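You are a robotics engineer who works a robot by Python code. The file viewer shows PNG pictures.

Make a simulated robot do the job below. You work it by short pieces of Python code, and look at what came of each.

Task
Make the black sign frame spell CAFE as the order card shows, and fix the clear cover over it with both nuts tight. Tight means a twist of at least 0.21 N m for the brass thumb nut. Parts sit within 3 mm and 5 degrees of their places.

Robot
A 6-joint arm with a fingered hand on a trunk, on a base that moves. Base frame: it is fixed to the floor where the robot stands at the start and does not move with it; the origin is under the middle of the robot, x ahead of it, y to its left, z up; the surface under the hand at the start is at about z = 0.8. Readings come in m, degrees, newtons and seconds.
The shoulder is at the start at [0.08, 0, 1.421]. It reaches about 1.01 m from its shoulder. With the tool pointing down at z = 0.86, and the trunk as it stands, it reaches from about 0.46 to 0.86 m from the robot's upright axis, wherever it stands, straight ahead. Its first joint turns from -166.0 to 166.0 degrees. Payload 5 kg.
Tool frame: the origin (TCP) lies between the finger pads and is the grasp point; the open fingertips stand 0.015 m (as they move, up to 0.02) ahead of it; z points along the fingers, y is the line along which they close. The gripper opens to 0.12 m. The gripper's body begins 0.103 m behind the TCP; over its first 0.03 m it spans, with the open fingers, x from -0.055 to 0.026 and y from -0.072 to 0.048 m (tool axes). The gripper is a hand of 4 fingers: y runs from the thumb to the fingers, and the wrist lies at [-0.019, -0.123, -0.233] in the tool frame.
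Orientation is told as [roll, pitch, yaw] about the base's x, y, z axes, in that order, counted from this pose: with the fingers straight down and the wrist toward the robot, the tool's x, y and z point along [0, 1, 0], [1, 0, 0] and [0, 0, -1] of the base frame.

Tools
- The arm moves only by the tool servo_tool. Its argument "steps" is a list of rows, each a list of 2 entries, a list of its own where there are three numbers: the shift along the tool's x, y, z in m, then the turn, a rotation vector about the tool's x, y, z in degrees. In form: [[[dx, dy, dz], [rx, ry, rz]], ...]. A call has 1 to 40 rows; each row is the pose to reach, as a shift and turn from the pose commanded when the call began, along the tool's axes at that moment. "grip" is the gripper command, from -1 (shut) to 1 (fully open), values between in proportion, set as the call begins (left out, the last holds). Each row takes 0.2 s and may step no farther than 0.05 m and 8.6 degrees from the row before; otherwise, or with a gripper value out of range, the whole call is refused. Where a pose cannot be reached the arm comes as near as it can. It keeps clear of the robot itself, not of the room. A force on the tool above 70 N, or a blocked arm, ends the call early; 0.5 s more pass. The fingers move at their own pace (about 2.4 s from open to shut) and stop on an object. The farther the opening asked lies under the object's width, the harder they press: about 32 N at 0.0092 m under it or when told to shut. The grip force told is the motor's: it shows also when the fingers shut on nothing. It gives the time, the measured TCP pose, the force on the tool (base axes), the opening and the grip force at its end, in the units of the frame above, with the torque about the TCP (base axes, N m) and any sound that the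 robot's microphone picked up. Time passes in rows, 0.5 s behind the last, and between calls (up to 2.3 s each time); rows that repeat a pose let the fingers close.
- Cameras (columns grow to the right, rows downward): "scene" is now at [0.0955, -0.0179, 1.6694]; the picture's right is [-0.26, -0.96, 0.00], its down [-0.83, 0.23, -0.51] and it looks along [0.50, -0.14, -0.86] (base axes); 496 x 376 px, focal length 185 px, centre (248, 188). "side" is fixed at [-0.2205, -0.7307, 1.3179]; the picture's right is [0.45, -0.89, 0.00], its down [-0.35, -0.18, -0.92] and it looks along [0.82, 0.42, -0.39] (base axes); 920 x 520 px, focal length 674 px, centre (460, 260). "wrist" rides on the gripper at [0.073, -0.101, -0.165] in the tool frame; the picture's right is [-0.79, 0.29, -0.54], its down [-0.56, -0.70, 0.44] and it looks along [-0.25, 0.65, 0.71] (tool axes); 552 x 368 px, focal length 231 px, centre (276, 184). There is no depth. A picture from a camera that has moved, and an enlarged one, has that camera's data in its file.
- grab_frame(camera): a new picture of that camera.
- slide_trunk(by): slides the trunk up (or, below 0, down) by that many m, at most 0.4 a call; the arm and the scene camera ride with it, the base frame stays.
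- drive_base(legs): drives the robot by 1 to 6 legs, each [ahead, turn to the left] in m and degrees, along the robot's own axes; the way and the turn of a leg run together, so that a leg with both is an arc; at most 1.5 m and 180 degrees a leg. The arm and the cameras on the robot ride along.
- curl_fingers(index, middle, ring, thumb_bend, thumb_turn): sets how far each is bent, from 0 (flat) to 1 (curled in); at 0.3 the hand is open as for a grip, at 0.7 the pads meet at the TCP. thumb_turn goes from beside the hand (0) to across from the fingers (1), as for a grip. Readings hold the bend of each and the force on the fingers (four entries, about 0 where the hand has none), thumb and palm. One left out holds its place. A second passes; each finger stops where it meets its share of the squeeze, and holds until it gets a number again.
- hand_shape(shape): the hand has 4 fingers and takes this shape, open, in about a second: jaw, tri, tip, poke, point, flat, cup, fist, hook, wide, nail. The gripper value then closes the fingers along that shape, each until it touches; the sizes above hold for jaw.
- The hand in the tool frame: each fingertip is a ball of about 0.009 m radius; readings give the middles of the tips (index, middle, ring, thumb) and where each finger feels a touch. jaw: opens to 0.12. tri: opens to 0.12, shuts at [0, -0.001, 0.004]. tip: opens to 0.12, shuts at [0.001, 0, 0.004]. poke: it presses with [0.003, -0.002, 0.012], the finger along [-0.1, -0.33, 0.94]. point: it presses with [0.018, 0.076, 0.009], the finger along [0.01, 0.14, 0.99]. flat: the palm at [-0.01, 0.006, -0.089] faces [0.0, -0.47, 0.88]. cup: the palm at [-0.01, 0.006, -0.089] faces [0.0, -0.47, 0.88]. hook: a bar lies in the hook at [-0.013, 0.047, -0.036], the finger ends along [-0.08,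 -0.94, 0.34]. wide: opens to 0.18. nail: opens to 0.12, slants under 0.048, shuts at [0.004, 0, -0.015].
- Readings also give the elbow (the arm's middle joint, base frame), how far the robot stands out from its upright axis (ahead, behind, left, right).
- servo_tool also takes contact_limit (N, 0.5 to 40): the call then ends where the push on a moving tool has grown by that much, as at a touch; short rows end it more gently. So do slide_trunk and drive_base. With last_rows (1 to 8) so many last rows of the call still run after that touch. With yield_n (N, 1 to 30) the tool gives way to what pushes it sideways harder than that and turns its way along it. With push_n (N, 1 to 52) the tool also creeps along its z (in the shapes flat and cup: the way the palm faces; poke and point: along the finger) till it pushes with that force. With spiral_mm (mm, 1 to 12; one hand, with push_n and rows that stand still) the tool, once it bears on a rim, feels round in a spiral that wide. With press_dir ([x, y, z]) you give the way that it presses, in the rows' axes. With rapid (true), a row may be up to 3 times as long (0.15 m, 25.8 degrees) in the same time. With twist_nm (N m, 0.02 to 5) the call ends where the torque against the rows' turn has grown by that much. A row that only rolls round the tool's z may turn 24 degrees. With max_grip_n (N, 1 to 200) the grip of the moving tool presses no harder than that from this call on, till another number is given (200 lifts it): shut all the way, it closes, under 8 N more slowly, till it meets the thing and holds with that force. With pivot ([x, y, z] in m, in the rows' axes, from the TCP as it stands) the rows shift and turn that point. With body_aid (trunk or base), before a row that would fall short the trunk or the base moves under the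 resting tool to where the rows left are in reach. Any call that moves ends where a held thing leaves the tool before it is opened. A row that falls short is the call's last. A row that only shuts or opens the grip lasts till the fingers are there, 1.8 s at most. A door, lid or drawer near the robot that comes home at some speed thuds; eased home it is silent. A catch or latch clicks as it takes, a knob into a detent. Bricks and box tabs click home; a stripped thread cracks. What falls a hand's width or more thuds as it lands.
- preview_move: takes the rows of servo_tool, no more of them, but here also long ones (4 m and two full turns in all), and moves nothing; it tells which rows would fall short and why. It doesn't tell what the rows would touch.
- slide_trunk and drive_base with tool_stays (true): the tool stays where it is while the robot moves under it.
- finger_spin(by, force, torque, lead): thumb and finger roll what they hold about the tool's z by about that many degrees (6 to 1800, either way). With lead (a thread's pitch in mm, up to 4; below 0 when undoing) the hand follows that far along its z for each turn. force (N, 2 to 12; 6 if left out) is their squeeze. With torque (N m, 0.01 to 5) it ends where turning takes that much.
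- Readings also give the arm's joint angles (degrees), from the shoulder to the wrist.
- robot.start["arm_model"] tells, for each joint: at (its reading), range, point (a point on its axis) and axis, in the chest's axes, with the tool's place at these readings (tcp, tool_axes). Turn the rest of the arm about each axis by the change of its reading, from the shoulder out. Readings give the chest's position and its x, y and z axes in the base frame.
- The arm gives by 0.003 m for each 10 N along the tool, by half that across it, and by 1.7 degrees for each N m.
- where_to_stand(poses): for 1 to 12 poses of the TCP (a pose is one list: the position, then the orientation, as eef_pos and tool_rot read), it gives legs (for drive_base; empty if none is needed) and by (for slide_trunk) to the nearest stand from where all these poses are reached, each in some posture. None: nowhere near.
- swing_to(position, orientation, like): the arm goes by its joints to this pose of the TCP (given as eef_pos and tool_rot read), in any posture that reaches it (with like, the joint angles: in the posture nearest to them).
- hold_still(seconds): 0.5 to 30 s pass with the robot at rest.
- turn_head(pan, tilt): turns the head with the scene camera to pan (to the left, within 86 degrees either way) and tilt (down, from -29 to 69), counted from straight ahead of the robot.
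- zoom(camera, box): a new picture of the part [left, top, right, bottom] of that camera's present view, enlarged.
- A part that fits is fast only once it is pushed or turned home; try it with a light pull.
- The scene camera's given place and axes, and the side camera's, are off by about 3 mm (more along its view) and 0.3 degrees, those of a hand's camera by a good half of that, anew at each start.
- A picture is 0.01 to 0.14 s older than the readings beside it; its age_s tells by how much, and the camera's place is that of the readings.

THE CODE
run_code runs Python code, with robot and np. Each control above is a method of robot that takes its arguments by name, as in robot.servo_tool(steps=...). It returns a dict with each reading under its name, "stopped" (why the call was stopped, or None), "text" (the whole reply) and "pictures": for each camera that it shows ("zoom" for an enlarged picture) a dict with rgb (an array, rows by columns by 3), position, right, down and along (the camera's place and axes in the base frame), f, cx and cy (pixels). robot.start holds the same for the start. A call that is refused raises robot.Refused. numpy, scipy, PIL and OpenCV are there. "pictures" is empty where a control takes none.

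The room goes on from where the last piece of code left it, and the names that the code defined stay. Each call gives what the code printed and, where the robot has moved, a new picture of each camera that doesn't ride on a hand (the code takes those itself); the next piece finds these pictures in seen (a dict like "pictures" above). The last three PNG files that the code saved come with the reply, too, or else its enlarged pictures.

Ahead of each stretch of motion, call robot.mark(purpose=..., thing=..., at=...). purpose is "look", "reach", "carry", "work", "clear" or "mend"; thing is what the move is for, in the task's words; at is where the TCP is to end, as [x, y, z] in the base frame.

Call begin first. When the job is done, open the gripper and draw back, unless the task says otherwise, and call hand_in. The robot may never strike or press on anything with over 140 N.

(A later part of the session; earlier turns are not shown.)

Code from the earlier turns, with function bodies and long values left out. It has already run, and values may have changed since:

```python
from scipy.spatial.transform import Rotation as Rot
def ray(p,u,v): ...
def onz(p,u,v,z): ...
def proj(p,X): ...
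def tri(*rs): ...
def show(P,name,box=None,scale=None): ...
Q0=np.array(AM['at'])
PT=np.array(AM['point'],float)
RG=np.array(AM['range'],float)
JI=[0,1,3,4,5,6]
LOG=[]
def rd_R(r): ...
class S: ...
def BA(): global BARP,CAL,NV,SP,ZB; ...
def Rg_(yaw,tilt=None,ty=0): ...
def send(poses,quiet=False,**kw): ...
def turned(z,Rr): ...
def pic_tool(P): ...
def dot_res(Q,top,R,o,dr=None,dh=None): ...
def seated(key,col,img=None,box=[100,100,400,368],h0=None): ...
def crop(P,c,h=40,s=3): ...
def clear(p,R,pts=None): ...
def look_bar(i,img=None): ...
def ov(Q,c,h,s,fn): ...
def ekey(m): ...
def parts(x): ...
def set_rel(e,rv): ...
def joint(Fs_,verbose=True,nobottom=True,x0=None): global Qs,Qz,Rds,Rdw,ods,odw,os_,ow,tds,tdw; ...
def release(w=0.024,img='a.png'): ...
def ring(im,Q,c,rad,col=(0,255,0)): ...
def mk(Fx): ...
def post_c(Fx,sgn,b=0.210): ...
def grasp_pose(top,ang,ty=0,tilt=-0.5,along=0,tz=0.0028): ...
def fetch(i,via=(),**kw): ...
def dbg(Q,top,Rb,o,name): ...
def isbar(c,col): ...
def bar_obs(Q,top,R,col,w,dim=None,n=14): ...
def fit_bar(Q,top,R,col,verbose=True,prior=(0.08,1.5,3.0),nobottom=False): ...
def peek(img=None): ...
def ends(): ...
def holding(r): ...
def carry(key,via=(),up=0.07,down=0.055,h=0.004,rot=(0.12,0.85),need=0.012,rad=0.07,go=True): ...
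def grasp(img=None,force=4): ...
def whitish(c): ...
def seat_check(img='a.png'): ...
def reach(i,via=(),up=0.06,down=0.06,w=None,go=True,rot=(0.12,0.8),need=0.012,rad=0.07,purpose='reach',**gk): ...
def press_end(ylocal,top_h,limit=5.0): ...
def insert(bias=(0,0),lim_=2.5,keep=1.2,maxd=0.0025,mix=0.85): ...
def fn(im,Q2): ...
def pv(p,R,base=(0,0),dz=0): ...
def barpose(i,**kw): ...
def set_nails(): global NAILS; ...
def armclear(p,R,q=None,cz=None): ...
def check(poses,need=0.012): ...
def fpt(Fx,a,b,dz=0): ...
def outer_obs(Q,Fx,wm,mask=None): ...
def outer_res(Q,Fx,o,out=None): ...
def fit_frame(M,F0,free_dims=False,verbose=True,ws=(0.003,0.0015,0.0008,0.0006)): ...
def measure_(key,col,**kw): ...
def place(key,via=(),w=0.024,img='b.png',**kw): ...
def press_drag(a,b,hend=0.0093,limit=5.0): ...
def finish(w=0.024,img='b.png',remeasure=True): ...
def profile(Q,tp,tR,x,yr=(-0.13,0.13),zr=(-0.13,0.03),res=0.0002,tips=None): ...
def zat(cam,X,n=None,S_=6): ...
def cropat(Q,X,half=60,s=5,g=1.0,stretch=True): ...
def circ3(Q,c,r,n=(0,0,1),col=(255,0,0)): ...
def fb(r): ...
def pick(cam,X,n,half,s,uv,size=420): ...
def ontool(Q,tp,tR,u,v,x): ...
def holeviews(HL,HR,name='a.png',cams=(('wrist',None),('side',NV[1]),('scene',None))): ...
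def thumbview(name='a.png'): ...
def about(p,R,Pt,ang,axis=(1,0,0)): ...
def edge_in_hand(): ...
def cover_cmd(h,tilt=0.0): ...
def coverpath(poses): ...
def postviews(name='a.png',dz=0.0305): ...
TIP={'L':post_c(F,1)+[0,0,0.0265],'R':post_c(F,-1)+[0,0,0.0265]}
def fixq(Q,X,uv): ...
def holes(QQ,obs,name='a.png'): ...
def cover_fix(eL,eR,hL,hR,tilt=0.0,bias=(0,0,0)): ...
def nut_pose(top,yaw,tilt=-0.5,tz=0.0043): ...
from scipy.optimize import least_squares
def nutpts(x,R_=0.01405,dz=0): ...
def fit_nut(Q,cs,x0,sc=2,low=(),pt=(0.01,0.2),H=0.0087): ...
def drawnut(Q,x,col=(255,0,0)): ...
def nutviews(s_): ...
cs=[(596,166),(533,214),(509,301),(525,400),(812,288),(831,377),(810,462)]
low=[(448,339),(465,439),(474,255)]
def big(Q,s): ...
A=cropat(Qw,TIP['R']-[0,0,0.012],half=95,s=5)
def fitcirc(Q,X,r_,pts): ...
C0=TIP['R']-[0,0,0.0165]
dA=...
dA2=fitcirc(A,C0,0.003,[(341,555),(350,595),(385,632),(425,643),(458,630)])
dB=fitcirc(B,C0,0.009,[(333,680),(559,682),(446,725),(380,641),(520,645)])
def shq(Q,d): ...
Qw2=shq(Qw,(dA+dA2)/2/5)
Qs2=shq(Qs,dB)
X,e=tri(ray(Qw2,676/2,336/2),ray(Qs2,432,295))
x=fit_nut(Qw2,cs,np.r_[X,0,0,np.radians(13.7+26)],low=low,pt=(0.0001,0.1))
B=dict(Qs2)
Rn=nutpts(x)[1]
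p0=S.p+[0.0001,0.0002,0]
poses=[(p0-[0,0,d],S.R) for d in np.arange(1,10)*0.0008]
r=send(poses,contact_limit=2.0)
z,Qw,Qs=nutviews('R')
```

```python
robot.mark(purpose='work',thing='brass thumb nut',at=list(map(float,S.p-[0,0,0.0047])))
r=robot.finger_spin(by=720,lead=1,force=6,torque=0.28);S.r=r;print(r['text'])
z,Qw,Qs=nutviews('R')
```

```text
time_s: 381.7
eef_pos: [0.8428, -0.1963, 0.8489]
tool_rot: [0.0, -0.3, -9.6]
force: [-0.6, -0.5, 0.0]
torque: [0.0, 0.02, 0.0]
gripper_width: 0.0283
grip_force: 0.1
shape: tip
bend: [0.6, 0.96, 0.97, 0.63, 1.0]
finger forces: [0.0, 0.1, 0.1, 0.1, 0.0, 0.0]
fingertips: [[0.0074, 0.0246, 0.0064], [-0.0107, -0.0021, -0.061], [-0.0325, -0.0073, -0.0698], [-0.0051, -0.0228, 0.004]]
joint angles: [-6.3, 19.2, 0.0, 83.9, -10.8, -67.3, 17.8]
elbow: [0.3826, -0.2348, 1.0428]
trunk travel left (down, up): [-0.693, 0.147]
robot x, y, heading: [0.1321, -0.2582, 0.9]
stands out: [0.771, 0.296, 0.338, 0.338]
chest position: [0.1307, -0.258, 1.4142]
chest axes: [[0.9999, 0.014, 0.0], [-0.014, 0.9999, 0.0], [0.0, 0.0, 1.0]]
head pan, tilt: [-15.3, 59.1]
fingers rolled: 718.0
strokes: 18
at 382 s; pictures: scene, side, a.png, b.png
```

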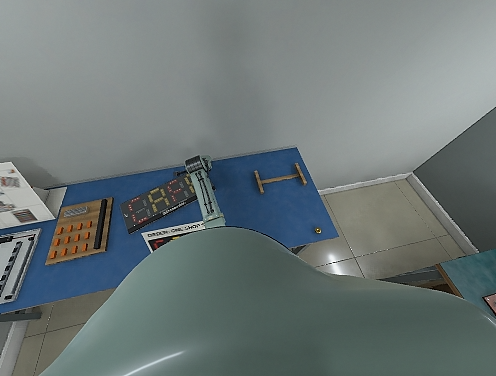

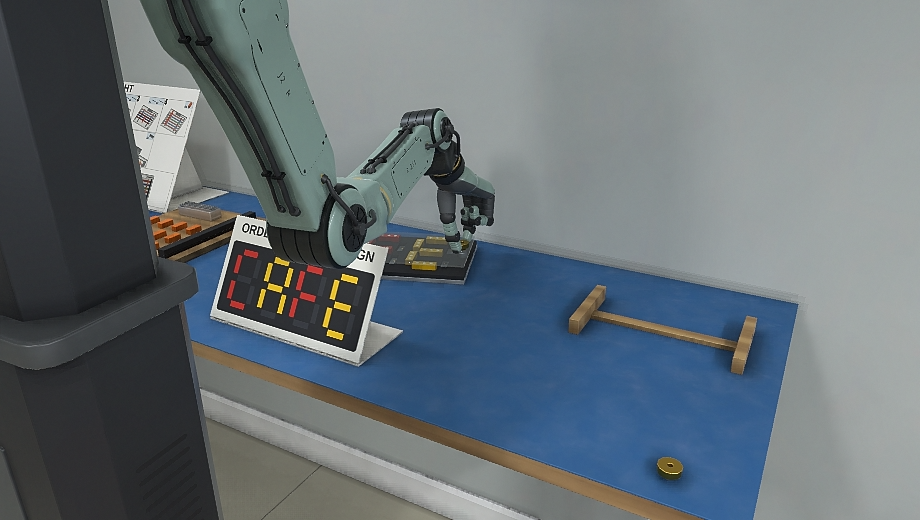

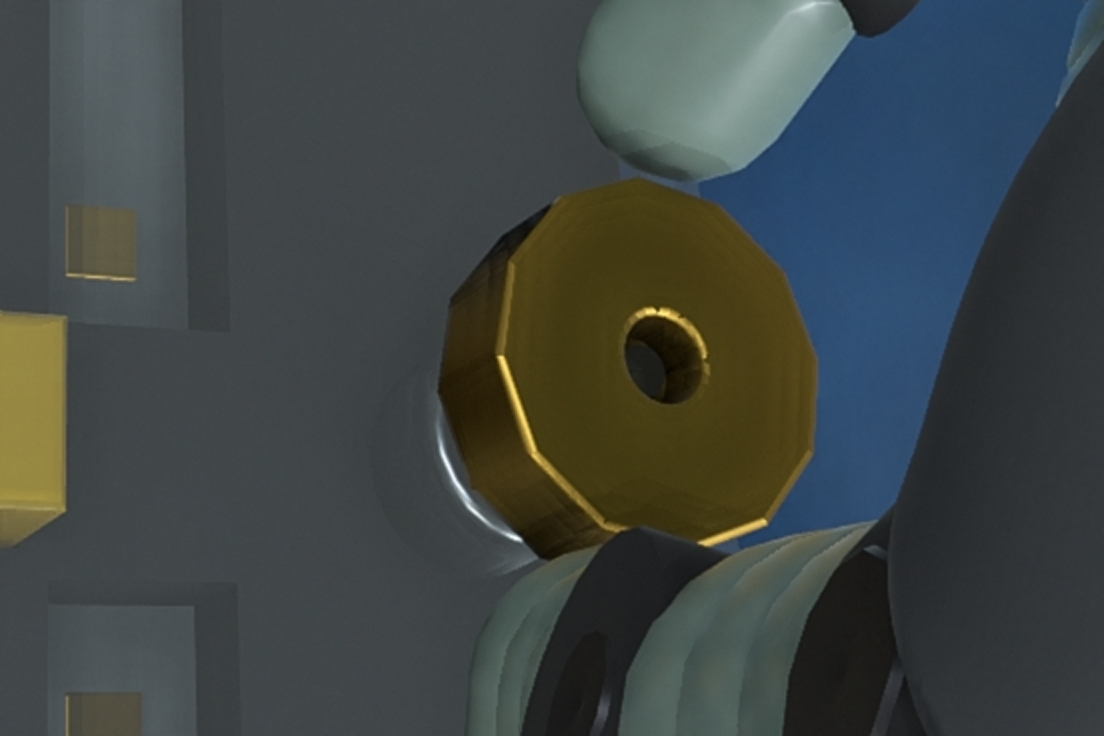

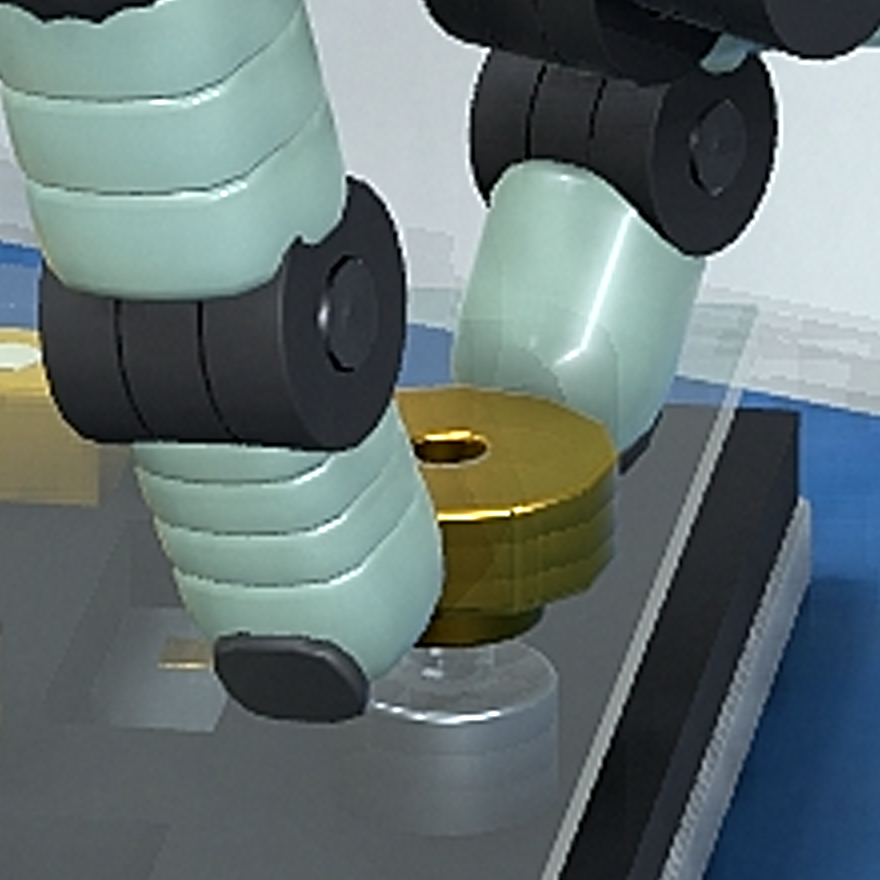

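```python
def nutz(Qs_,uv,s_='R'):
    o,d=ray(Qs_,*uv);T=TIP[s_];t=((T-o)[:2]@d[:2])/(d[:2]@d[:2]);X=o+t*d;return X
for uv in ((445,413),(445,447)):
    X=nutz(shq(Qs,dB),uv);print(np.round((X-TIP['R'])*1e3,2),'gap to cover',round((X[2]-0.014-0.8276)*1e3,2))
tp,tR=pic_tool(z);X=onz(Qw,666/2,355/2,X[2]);print(tp,tR.T@(X-tp))
```

```text
[-0.01  0.02  6.35] gap to cover 4.88
[-0.01  0.03  3.44] gap to cover 1.96
[ 0.8426 -0.1956  0.8483] [0.0004 0.0006 0.0047]
at 382 s; pictures: none, as the robot has not moved
```

```python
r=robot.finger_spin(by=1200,lead=1,force=6,torque=0.28);S.r=r;print(r['text'])
z,Qw,Qs=nutviews('R')
```

```text
time_s: 475.3
eef_pos: [0.8461, -0.2057, 0.8444]
tool_rot: [0.8, 1.0, -46.2]
force: [-0.4, 0.7, -0.7]
mean force: [-0.2, -0.43, 0.74]
torque: [0.0, 0.02, 0.01]
gripper_width: 0.0543
grip_force: 0.0
shape: tip
bend: [0.51, 0.93, 0.95, 0.51, 1.0]
finger forces: [0.0, 0.1, 0.0, 0.0, 0.0, 0.1]
fingertips: [[-0.0001, 0.0356, 0.0051], [-0.0113, -0.0053, -0.0558], [-0.033, -0.0078, -0.0664], [0.0, -0.0383, 0.0028]]
joint angles: [-12.2, 25.3, 0.0, 74.2, -30.4, -79.9, 59.6]
elbow: [0.4131, -0.213, 1.0623]
trunk travel left (down, up): [-0.693, 0.147]
robot x, y, heading: [0.1321, -0.2582, 0.8]
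stands out: [0.769, 0.296, 0.338, 0.338]
chest position: [0.1308, -0.258, 1.4142]
chest axes: [[0.9999, 0.012, -0.0001], [-0.012, 0.9999, 0.0], [0.0001, 0.0, 1.0]]
head pan, tilt: [-15.3, 59.1]
fingers rolled: 618.0
strokes: 15
stopped: the twist at the wrist rose to the torque asked for
at 475 s; pictures: scene, side, a.png, b.png
```

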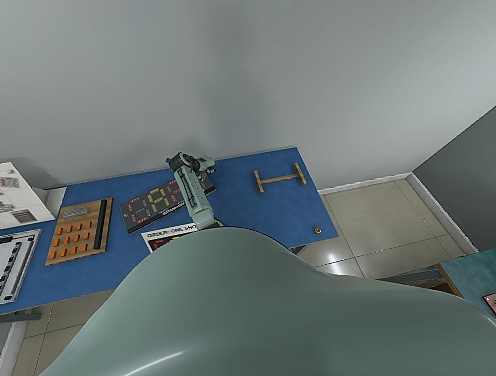

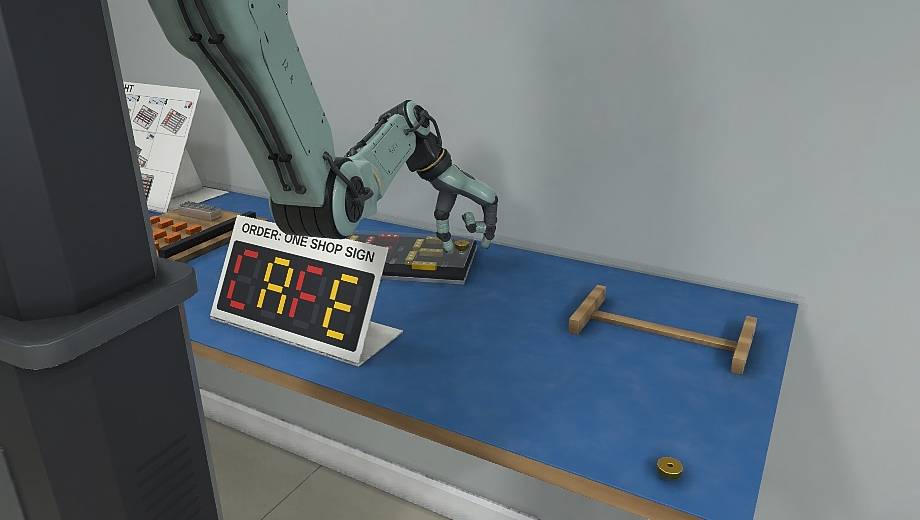

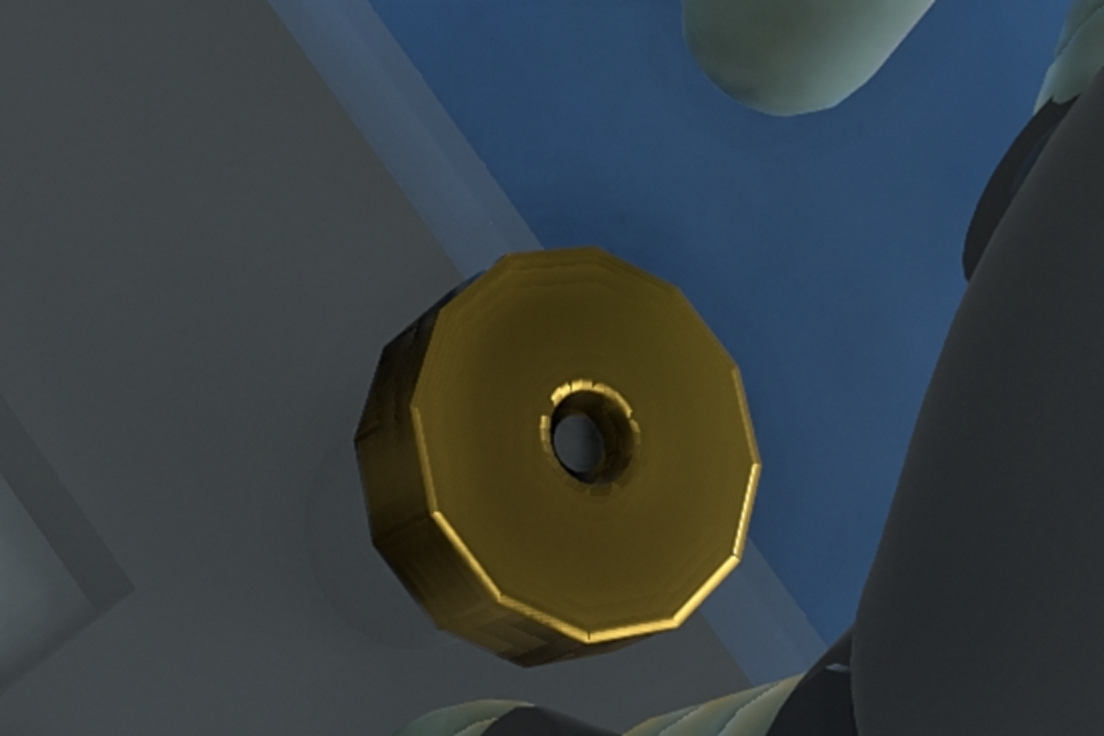

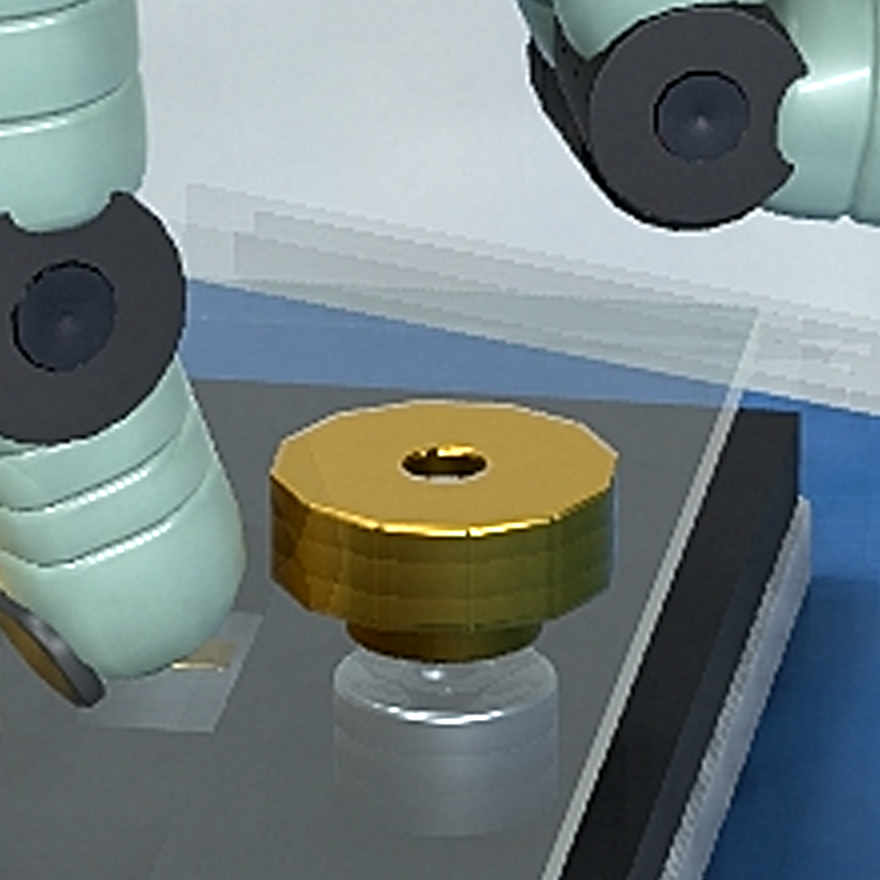

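```python
Qs2=shq(Qs,dB);X=nutz(Qs2,(445,462));print(np.round((X-TIP['R'])*1e3,2),'gap to cover',round((X[2]-0.014-0.8276)*1e3,2))
tp,tR=pic_tool(z)
Xw=onz(Qw,590/2,437/2,X[2]);print('tp',tp,'nut in tool',tR.T@(Xw-tp),'side',tR.T@(X-tp),Xw-X)
o,d=ray(Qs2,90,707)
for xo in (0,-0.003,-0.006):
    n=tR[:,0];t=((tp+n*xo-o)@n)/(d@n);N=o+t*d;print(xo,N,tR.T@(N-tp))
B=cropat(zat('side',TIP['R'],NV[1]),TIP['R']-[0,0,0.008],half=55,s=9);B=shq(B,dB*9/4)
B0=B['rgb'].copy()
circ3(B,TIP['R']-[0,0,0.0165],0.009,col=(0,255,255));circ3(B,TIP['R']-[0,0,0.0125],0.008,col=(255,255,0));circ3(B,X-[0,0,0.014],0.008,col=(255,0,0));circ3(B,X,0.014,col=(255,0,0))
show(np.hstack([B0,B['rgb']]),'a.png')
```

```text
[-0.02  0.03  2.16] gap to cover 0.68
tp [ 0.845  -0.2052  0.8441] nut in tool [ 0.0049 -0.0097  0.002 ] side [ 0.0063 -0.0084  0.002 ] [-0.0019 -0.      0.    ]
0 [ 0.8176 -0.1763  0.8275] [ 0.     -0.0395  0.0173]
-0.003 [ 0.8148 -0.1778  0.8288] [-0.003  -0.0404  0.016 ]
-0.006 [ 0.8121 -0.1793  0.8301] [-0.006  -0.0412  0.0147]
at 475 s; pictures: a.png
```

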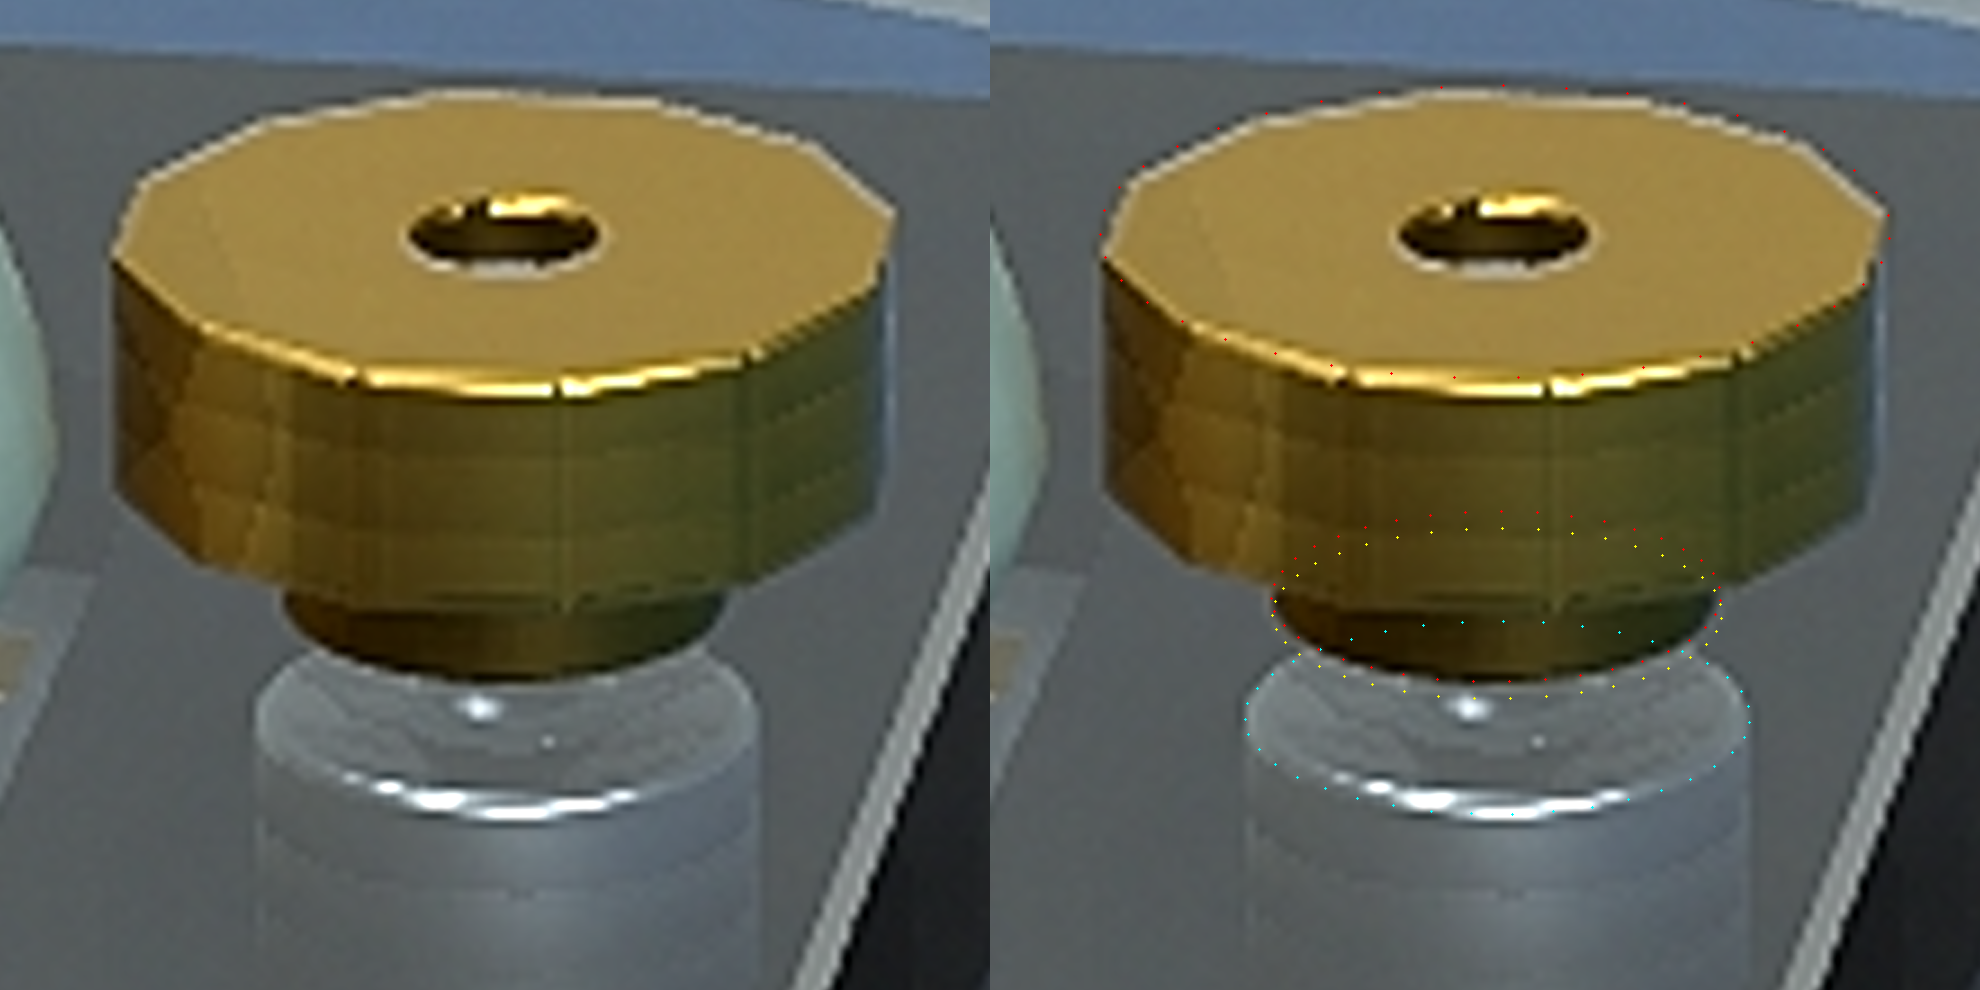

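```python
cs=[(506,255),(594,246),(680,291),(741,369),(761,465),(741,560),(679,627),(589,643),(499,600),(433,513),(412,407),(438,311)]
x=fit_nut(Qw,cs,np.r_[Xw,0,0,np.radians(0)],pt=(0.0003,0.003));print(tR.T@(x[:3]-tp))
S.p=tp.copy();S.R=Rot.from_rotvec(0.5*Rot.from_matrix(tR@rd_R(S.r).T).as_rotvec()).as_matrix()@rd_R(S.r);S.off=np.zeros(3)
print(np.degrees(Rot.from_matrix(tR@rd_R(S.r).T).as_rotvec()),tp-S.r['eef_pos'])
AX=(x[:3]+Xw)/2;print(AX)
def on_axis(AX,yaw,ztcp,pin=(0.0003,0.0006),tilt=-0.3):
    R_=Rg_(yaw,tilt);p=np.array(AX)-R_@np.array([pin[0],pin[1],ztcp-AX[2]]);p[2]=ztcp;return p,R_
q=np.array(S.r['joint angles'],float)
for yaw in list(range(-45,100,15))+list(range(-45,-100,-10)):
    p,R_=on_axis(AX,yaw,0.8455)
    if yaw==-45: q=np.array(S.r['joint angles'],float)
    q,e,c=armclear(p,R_,q);print(yaw,np.round(q),round(e,4),round(c,3))
print(RG)
```

```text
nut [ 0.8417 -0.1952  0.8418] tilt [0.13 0.19] phase 4.8 rms 1.11 sd [0.03 0.15 0.24 0.15 0.16 0.13]
[ 0.0045 -0.0094  0.0025]
[ 0.0369  0.0376 -0.0463] [-0.0011  0.0005 -0.0003]
[ 0.8418 -0.195   0.842 ]
Traceback (most recent call last):
  File "code183", line 12, in <module>
    q,e,c=armclear(p,R_,q);print(yaw,np.round(q),round(e,4),round(c,3))
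          ~~~~~~~~^^^^^^^^
  File "code88", line 2, in armclear
    q,e,pts=ik(p,R,q,base=S.base,cz=S.r['chest position'][2] if cz is None else cz)
            ~~^^^^^^^^^^^^^^^^^^^^^^^^^^^^^^^^^^^^^^^^^^^^^^^^^^^^^^^^^^^^^^^^^^^^^
  File "code10", line 22, in ik
    P_,R_,pts,axs=fk(q)
                  ~~^^^
  File "code10", line 12, in fk
    pts.append(R@PT[j]+t);axs.append(R@AX[j])
                                     ~^~~~~~
ValueError: matmul: Input operand 1 does not have enough dimensions (has 0, gufunc core with signature (n?,k),(k,m?)->(n?,m?) requires 1)
at 475 s; pictures: none, as the robot has not moved
```

```python
NAX=AX.copy()
print(robot.start['arm_model']); print(PT,JI,Q0)
```

```text
{'at': [19.84, 36.31, 0.0, 102.57, 12.1, -103.26, -13.27], 'range': [[-164.0, 164.0], [-66.0, 124.0], [0.0, 0.0], [2.0, 147.0], [-164.0, 164.0], [-115.0, 115.0], [-172.0, 172.0]], 'point': [[0.0798, 0.0001, 0.1051], [0.0799, 0.0001, 0.0001], [0.1479, -0.0245, -0.0983], [0.336, -0.0923, -0.3051], [0.4307, -0.1265, -0.2486], [0.5736, -0.1781, -0.0745], [0.6158, -0.1781, -0.1304]], 'axis': [[0.0001, -0.0001, -1.0], [-0.3395, -0.9406, 0.0], [0.0, 0.0, 0.0], [-0.3395, -0.9406, 0.0], [0.6186, -0.2232, 0.7533], [-0.1834, -0.9733, -0.1378], [0.6018, -0.0003, -0.7986]], 'slides': [False, False, False, False, False, False, False], 'tcp': [0.6966, -0.1587, -0.3075], 'tool_axes': [[0.0001, 1.0, -0.0003], [1.0, -0.0001, 0.0], [0.0, -0.0003, -1.0]]}
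[[ 0.0798  0.0001  0.1051]
 [ 0.0799  0.0001  0.0001]
 [ 0.1479 -0.0245 -0.0983]
 [ 0.336  -0.0923 -0.3051]
 [ 0.4307 -0.1265 -0.2486]
 [ 0.5736 -0.1781 -0.0745]
 [ 0.6158 -0.1781 -0.1304]] [0, 1, 3, 4, 5, 6] [  19.84   36.31    0.    102.57   12.1  -103.26  -13.27]
at 475 s; pictures: none, as the robot has not moved
```

```python
AX=np.array(robot.start['arm_model']['axis'],float);AX=AX/np.maximum(np.linalg.norm(AX,axis=1,keepdims=True),1e-9)
print(armclear(S.p,S.R,np.array(S.r['joint angles'],float)),S.r['joint angles'])
for yaw in list(range(-45,100,15))+list(range(-45,-100,-10)):
    p,R_=on_axis(NAX,yaw,0.8455)
    if yaw==-45: q=np.array(S.r['joint angles'],float)
    q,e,c=armclear(p,R_,q);print(yaw,np.round(q),round(e,4),round(c,3))
```

```text
(array([-12.1414,  25.0879,   0.    ,  74.2573, -30.4466, -79.9455,  59.6925]), np.float64(4.631036255021401e-06), np.float64(0.09245541127861748)) [-12.2, 25.3, 0.0, 74.2, -30.4, -79.9, 59.6]
-45 [-14.  25.   0.  75. -32. -80.  60.] 0.0 0.092
-30 [-11.  21.   0.  80. -25. -73.  43.] 0.0 0.088
-15 [ -8.  19.   0.  83. -15. -68.  25.] 0.0 0.086
0 [ -4.  19.   0.  84.  -3. -65.   5.] 0.0 0.085
15 [ -1.  20.   0.  82.   9. -66. -15.] 0.0 0.087
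30 [  3.  22.   0.  78.  20. -69. -34.] 0.0 0.094
45 [  5.  26.   0.  72.  28. -74. -51.] 0.0 0.107
60 [  6.  32.   0.  63.  34. -79. -67.] 0.0 0.127
75 [  7.  38.   0.  52.  37. -84. -83.] 0.0 0.146
90 [  6.  46.   0.  36.  37. -87. -99.] 0.0 0.184
-45 [-14.  25.   0.  75. -32. -80.  60.] 0.0 0.092
-55 [-15.  28.   0.  70. -35. -85.  70.] 0.0 0.097
-65 [-16.  31.   0.  64. -37. -89.  80.] 0.0 0.107
-75 [-16.  35.   0.  57. -37. -93.  90.] 0.0 0.122
-85 [-16.  40.   0.  49. -37. -96. 101.] 0.0 0.143
-95 [-16.  45.   0.  38. -35. -98. 112.] 0.0 0.171
at 475 s; pictures: none, as the robot has not moved
```

```python
y0=-46.2;y1=48.0;poses=[]
p_s,R_s=S.p.copy(),S.R.copy()
yaws=[-43,-37]+list(np.linspace(-29,41,10))+[46,48]
for k,yw in enumerate(yaws):
    zt=0.8475 if k<len(yaws)-3 else (0.8468,0.846,0.8455)[k-len(yaws)+3]
    p,R_=on_axis(NAX,yw,zt,tilt=-0.2)
    if k==0: p=p_s+(p-p_s)*[0.45,0.45,0.8];R_=Rot.from_rotvec(0.6*Rot.from_matrix(R_@R_s.T).as_rotvec()).as_matrix()@R_s
    poses.append((p,R_))
assert check(poses)
robot.mark(purpose='work',thing='brass thumb nut',at=list(map(float,poses[-1][0])))
r=send(poses);fb(r)
z,Qw,Qs=nutviews('R');tp,tR=pic_tool(z)
A=big(Qw,2);circ3(A,NAX,0.014);circ3(A,NAX,0.0035);show(A,'a.png')
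```

```text
rows 14 ik 0.0000 forearm-card 0.086 hand-card 0.160 wr j6min -79 j4min 70 dq 10 every row is in reach
t 478.5 pos [0.8437, -0.1967, 0.8458] rot [-0.3, -0.3, 47.7] F [-0.6, -0.5, 0.1] w 0.0545 gf 0.1 ff [0.3, 0.0, 0.1, 0.1, 0.1, 0.1] err [ 2.1 -1.   0.3] cz 1.4142 [[0.0035, 0.0391, 0.0157], None, None, None] 
{'time_s': 478.5, 'eef_pos': [0.8437, -0.1967, 0.8458], 'tool_rot': [-0.3, -0.3, 47.7], 'force': [-0.6, -0.5, 0.1], 'mean force': None, 'torque': [0.01, -0.02, 0.02], 'gripper_width': 0.0545, 'grip_force': 0.1, 'bend': [0.51, 0.93, 0.95, 0.51, 1.0], 'finger forces': [0.3, 0.0, 0.1, 0.1, 0.1, 0.1], 'fingertips': [[-0.0001, 0.0356, 0.0051], [-0.0113, -0.0053, -0.0558], [-0.033, -0.0078, -0.0664], [-0.0002, -0.0366, 0.0027]], 'touch': [[0.0035, 0.0391, 0.0157], None, None, None], 'stopped': None}
at 479 s; pictures: scene, side, b.png, a.png
```

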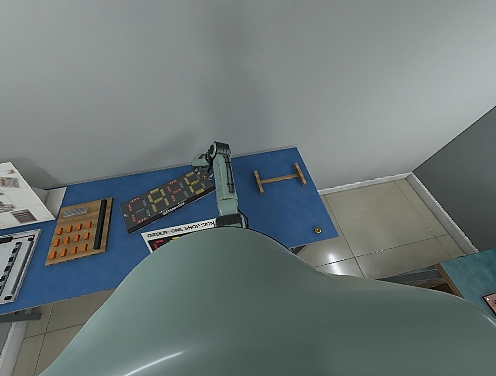

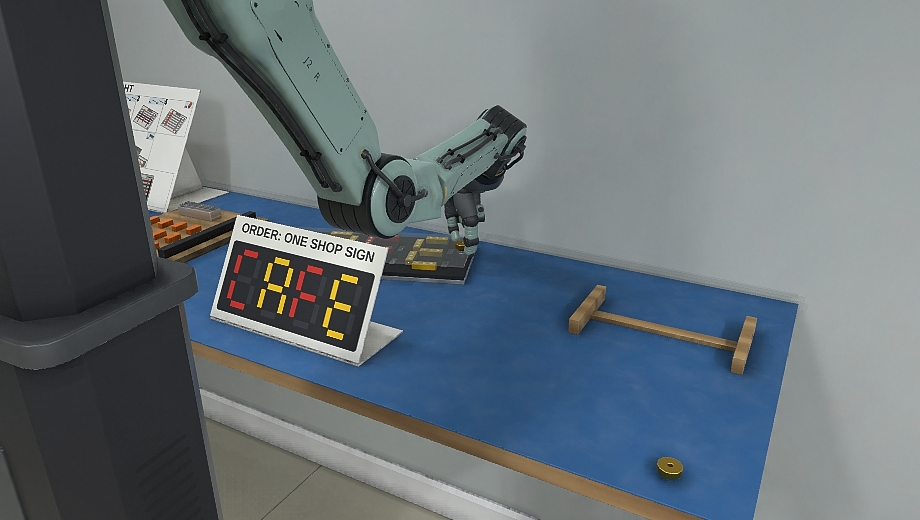

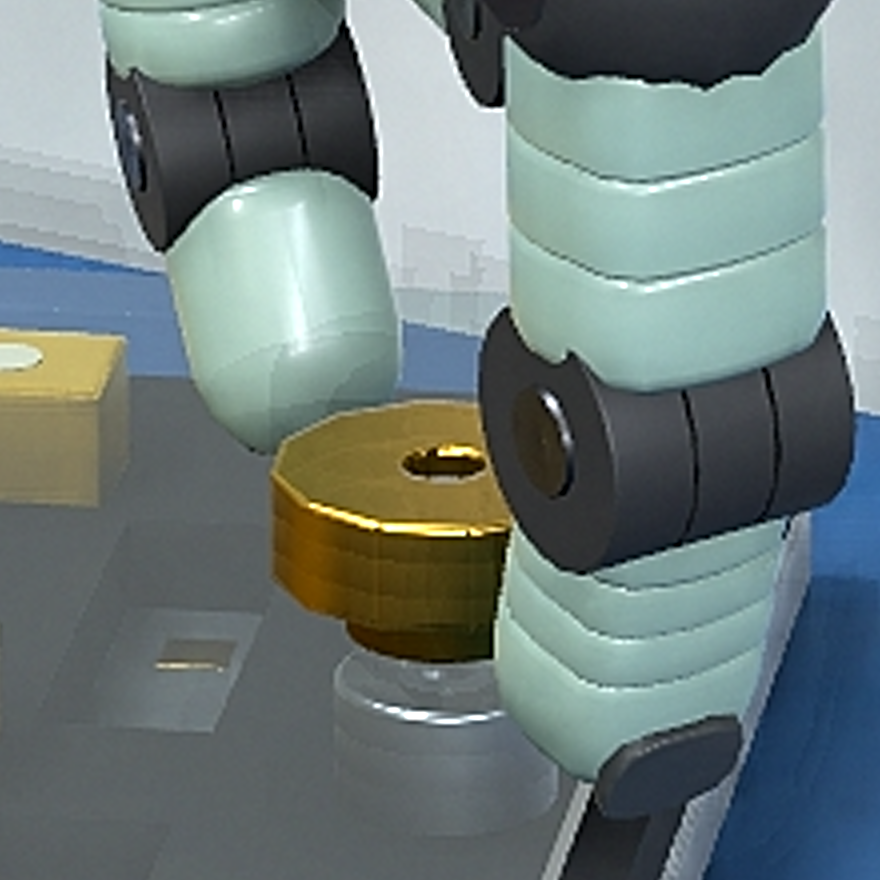

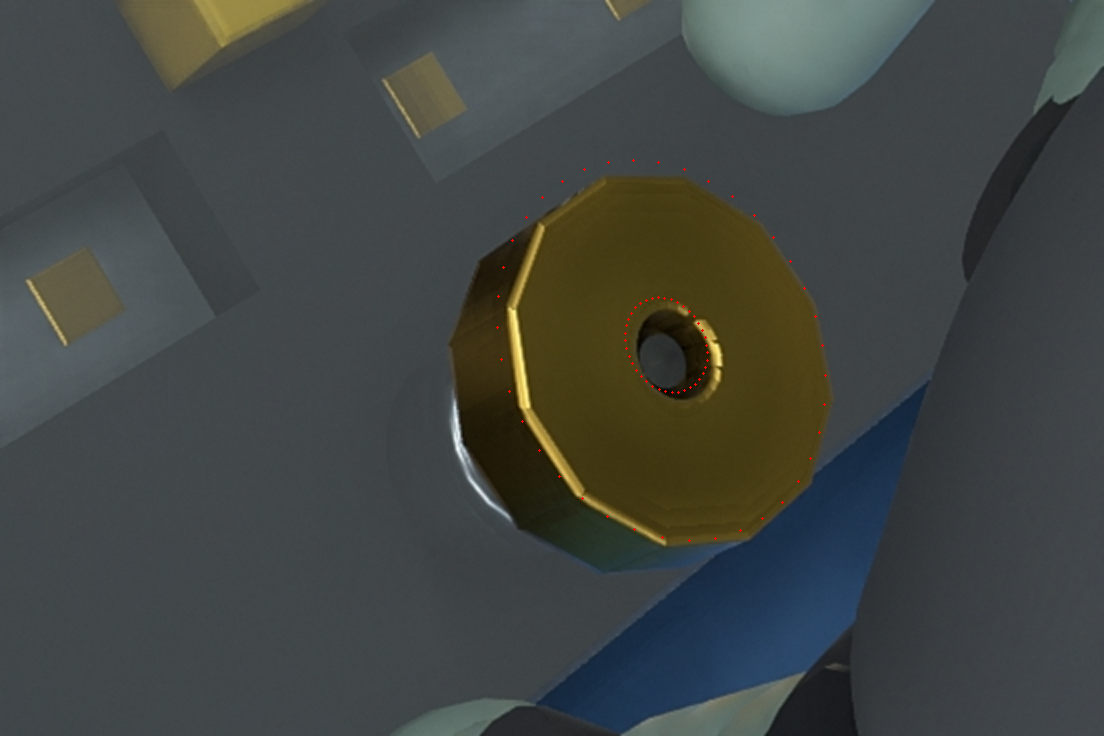

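```python
cs=[(606,177),(686,177),(762,222),(816,305),(833,398),(811,485),(750,541),(665,546),(582,495),(524,408),(509,306),(539,222)]
x=fit_nut(Qw,cs,np.r_[NAX,0,0,np.radians(4.8)],pt=(0.01,0.003));print(tR.T@(x[:3]-tp),tp,S.p)
Xw=onz(Qw,678/2,353/2,0.8423);print(tR.T@(Xw-tp))
print(np.degrees(Rot.from_matrix(tR@S.R.T).as_rotvec()),np.degrees(Rot.from_matrix(rd_R(S.r)@S.R.T).as_rotvec()))
```

```text
nut [ 0.8431 -0.1956  0.8409] tilt [-0.02  0.06] phase 4.7 rms 0.65 sd [0.29 0.06 0.4  0.15 0.15 0.14]
[0.     0.0007 0.0039] [ 0.8427 -0.1961  0.8448] [ 0.8416 -0.1957  0.8455]
[ 0.0006 -0.      0.0025]
[-0.2534 -0.2371 -0.2974] [-0.1272 -0.2895 -0.3013]
at 479 s; pictures: none, as the robot has not moved
```

```python
S.R=Rot.from_rotvec(np.radians([-0.13,-0.2,-0.2])).as_matrix()@S.R
r=send([(S.p+[0,0,0.0002],S.R)],grip=-1,max_grip_n=20);fb(r)
z,Qw,Qs=nutviews('R')
```

```text
t 480.8 pos [0.8434, -0.1957, 0.8448] rot [-0.1, -0.3, 48.2] F [1.4, 1.5, 0.5] w 0.0214 gf 20.2 ff [20.3, 0.1, 0.0, 0.0, 17.3, 0.0] err [ 1.8 -0.  -0.9] cz 1.4142 [[0.0004, 0.0134, 0.0047], None, None, [-0.0001, -0.0126, 0.0037]] 
{'time_s': 480.8, 'eef_pos': [0.8434, -0.1957, 0.8448], 'tool_rot': [-0.1, -0.3, 48.2], 'force': [1.4, 1.5, 0.5], 'mean force': None, 'torque': [0.05, -0.03, 0.03], 'gripper_width': 0.0214, 'grip_force': 20.2, 'bend': [0.63, 0.97, 0.98, 0.63, 1.0], 'finger forces': [20.3, 0.1, 0.0, 0.0, 17.3, 0.0], 'fingertips': [[0.002, 0.0178, 0.0047], [-0.0111, -0.0057, -0.0619], [-0.033, -0.0077, -0.0707], [0.0001, -0.0197, 0.0031]], 'touch': [[0.0004, 0.0134, 0.0047], None, None, [-0.0001, -0.0126, 0.0037]], 'stopped': None}
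at 481 s; pictures: scene, side, a.png, b.png
```

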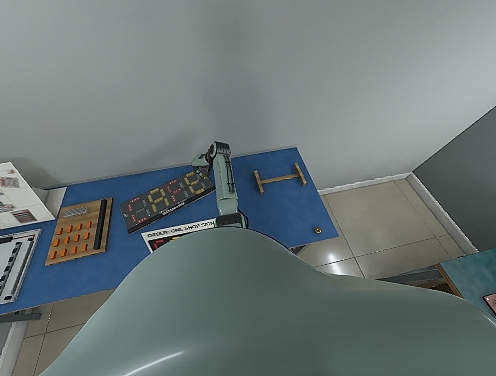

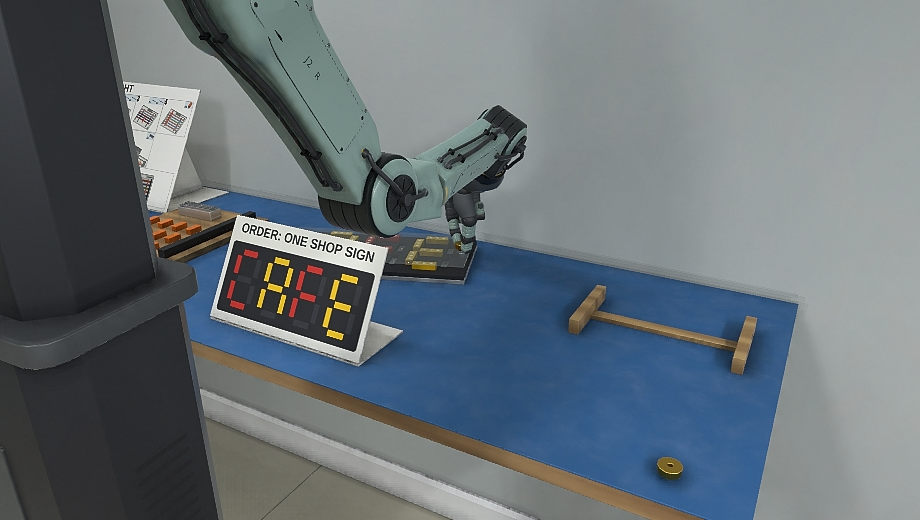

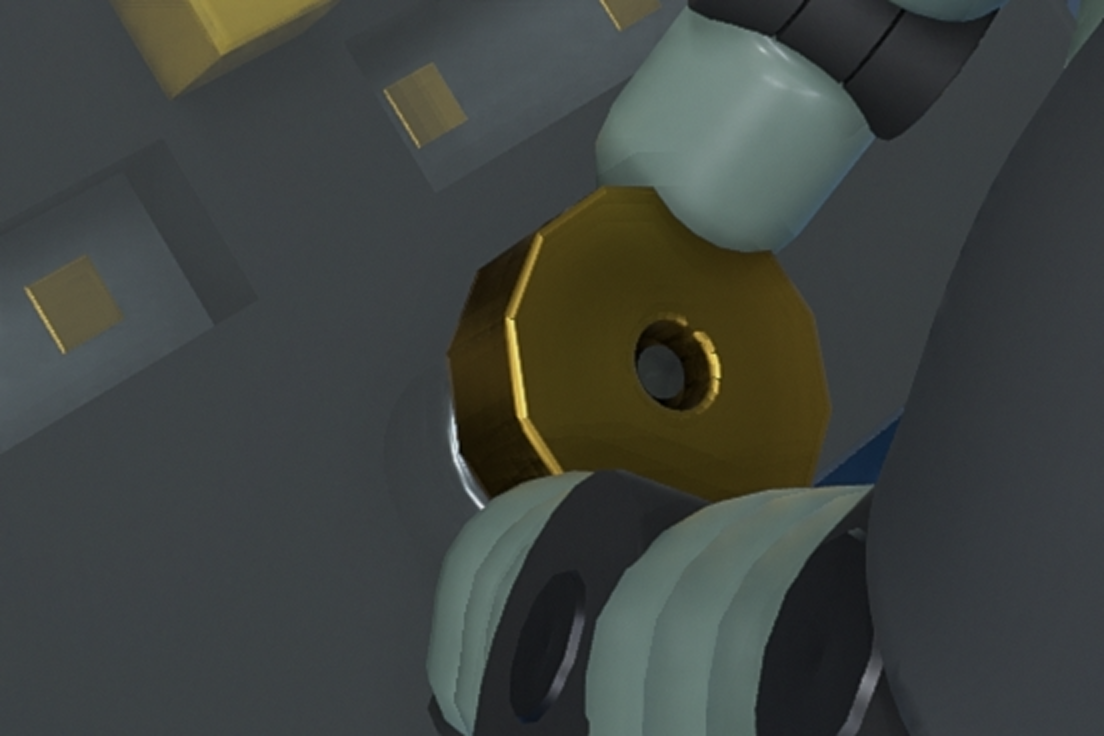

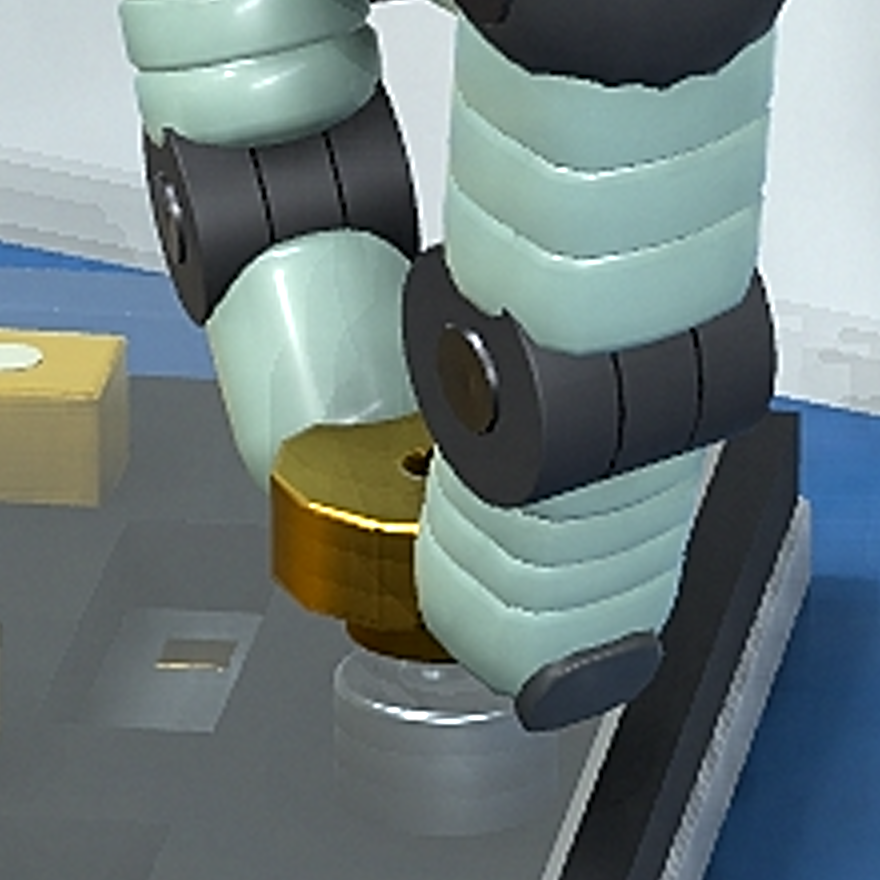

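```python
def roll(angs,**kw):
    R_s=S.R.copy();p_s=S.p.copy()
    r=robot.servo_tool(steps=[[[0,0,0],[0,0,float(a)]] for a in angs],**kw)
    if r['stopped']:
        print('STOP',r['stopped'])
        a=np.degrees(Rot.from_matrix(R_s.T@rd_R(r)).as_rotvec())[2]
    else: a=angs[-1]
    S.R=R_s@Rot.from_euler('z',a,degrees=True).as_matrix();S.r=r
    LOG.append((S.p.copy(),S.R.copy(),{k:v for k,v in r.items() if k!='pictures'}));fb(r);print('turned',round(a,1),r.get('sound',''));return r
r=roll(list(np.arange(1,33)*4.0),twist_nm=0.15)
z,Qw,Qs=nutviews('R')
```

```text
STOP stopped in row 4: the torque grew by the amount asked; the commanded pose is now the measured one
{'time_s': 482.3, 'eef_pos': [0.8441, -0.1949, 0.8459], 'tool_rot': [0.3, -0.5, 35.5], 'force': [1.1, 0.7, 0.7], 'mean force': None, 'torque': [0.06, -0.05, 0.18], 'gripper_width': 0.021, 'grip_force': 19.9, 'bend': [0.63, 1.0, 1.0, 0.62, 1.0], 'finger forces': [21.8, 0.0, 0.0, 0.0, 19.5, 0.0], 'fingertips': [[0.0028, 0.0171, 0.0051], [-0.0116, -0.0021, -0.069], [-0.0328, -0.0053, -0.0765], [-0.0032, -0.0201, 0.0032]], 'touch': [[0.0015, 0.0124, 0.005], None, None, [-0.0017, -0.0139, 0.0033]], 'stopped': 'stopped in row 4: the torque grew by the amount asked; the commanded pose is now the measured one'}
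turned 12.3
at 482 s; pictures: scene, side, a.png, b.png
```

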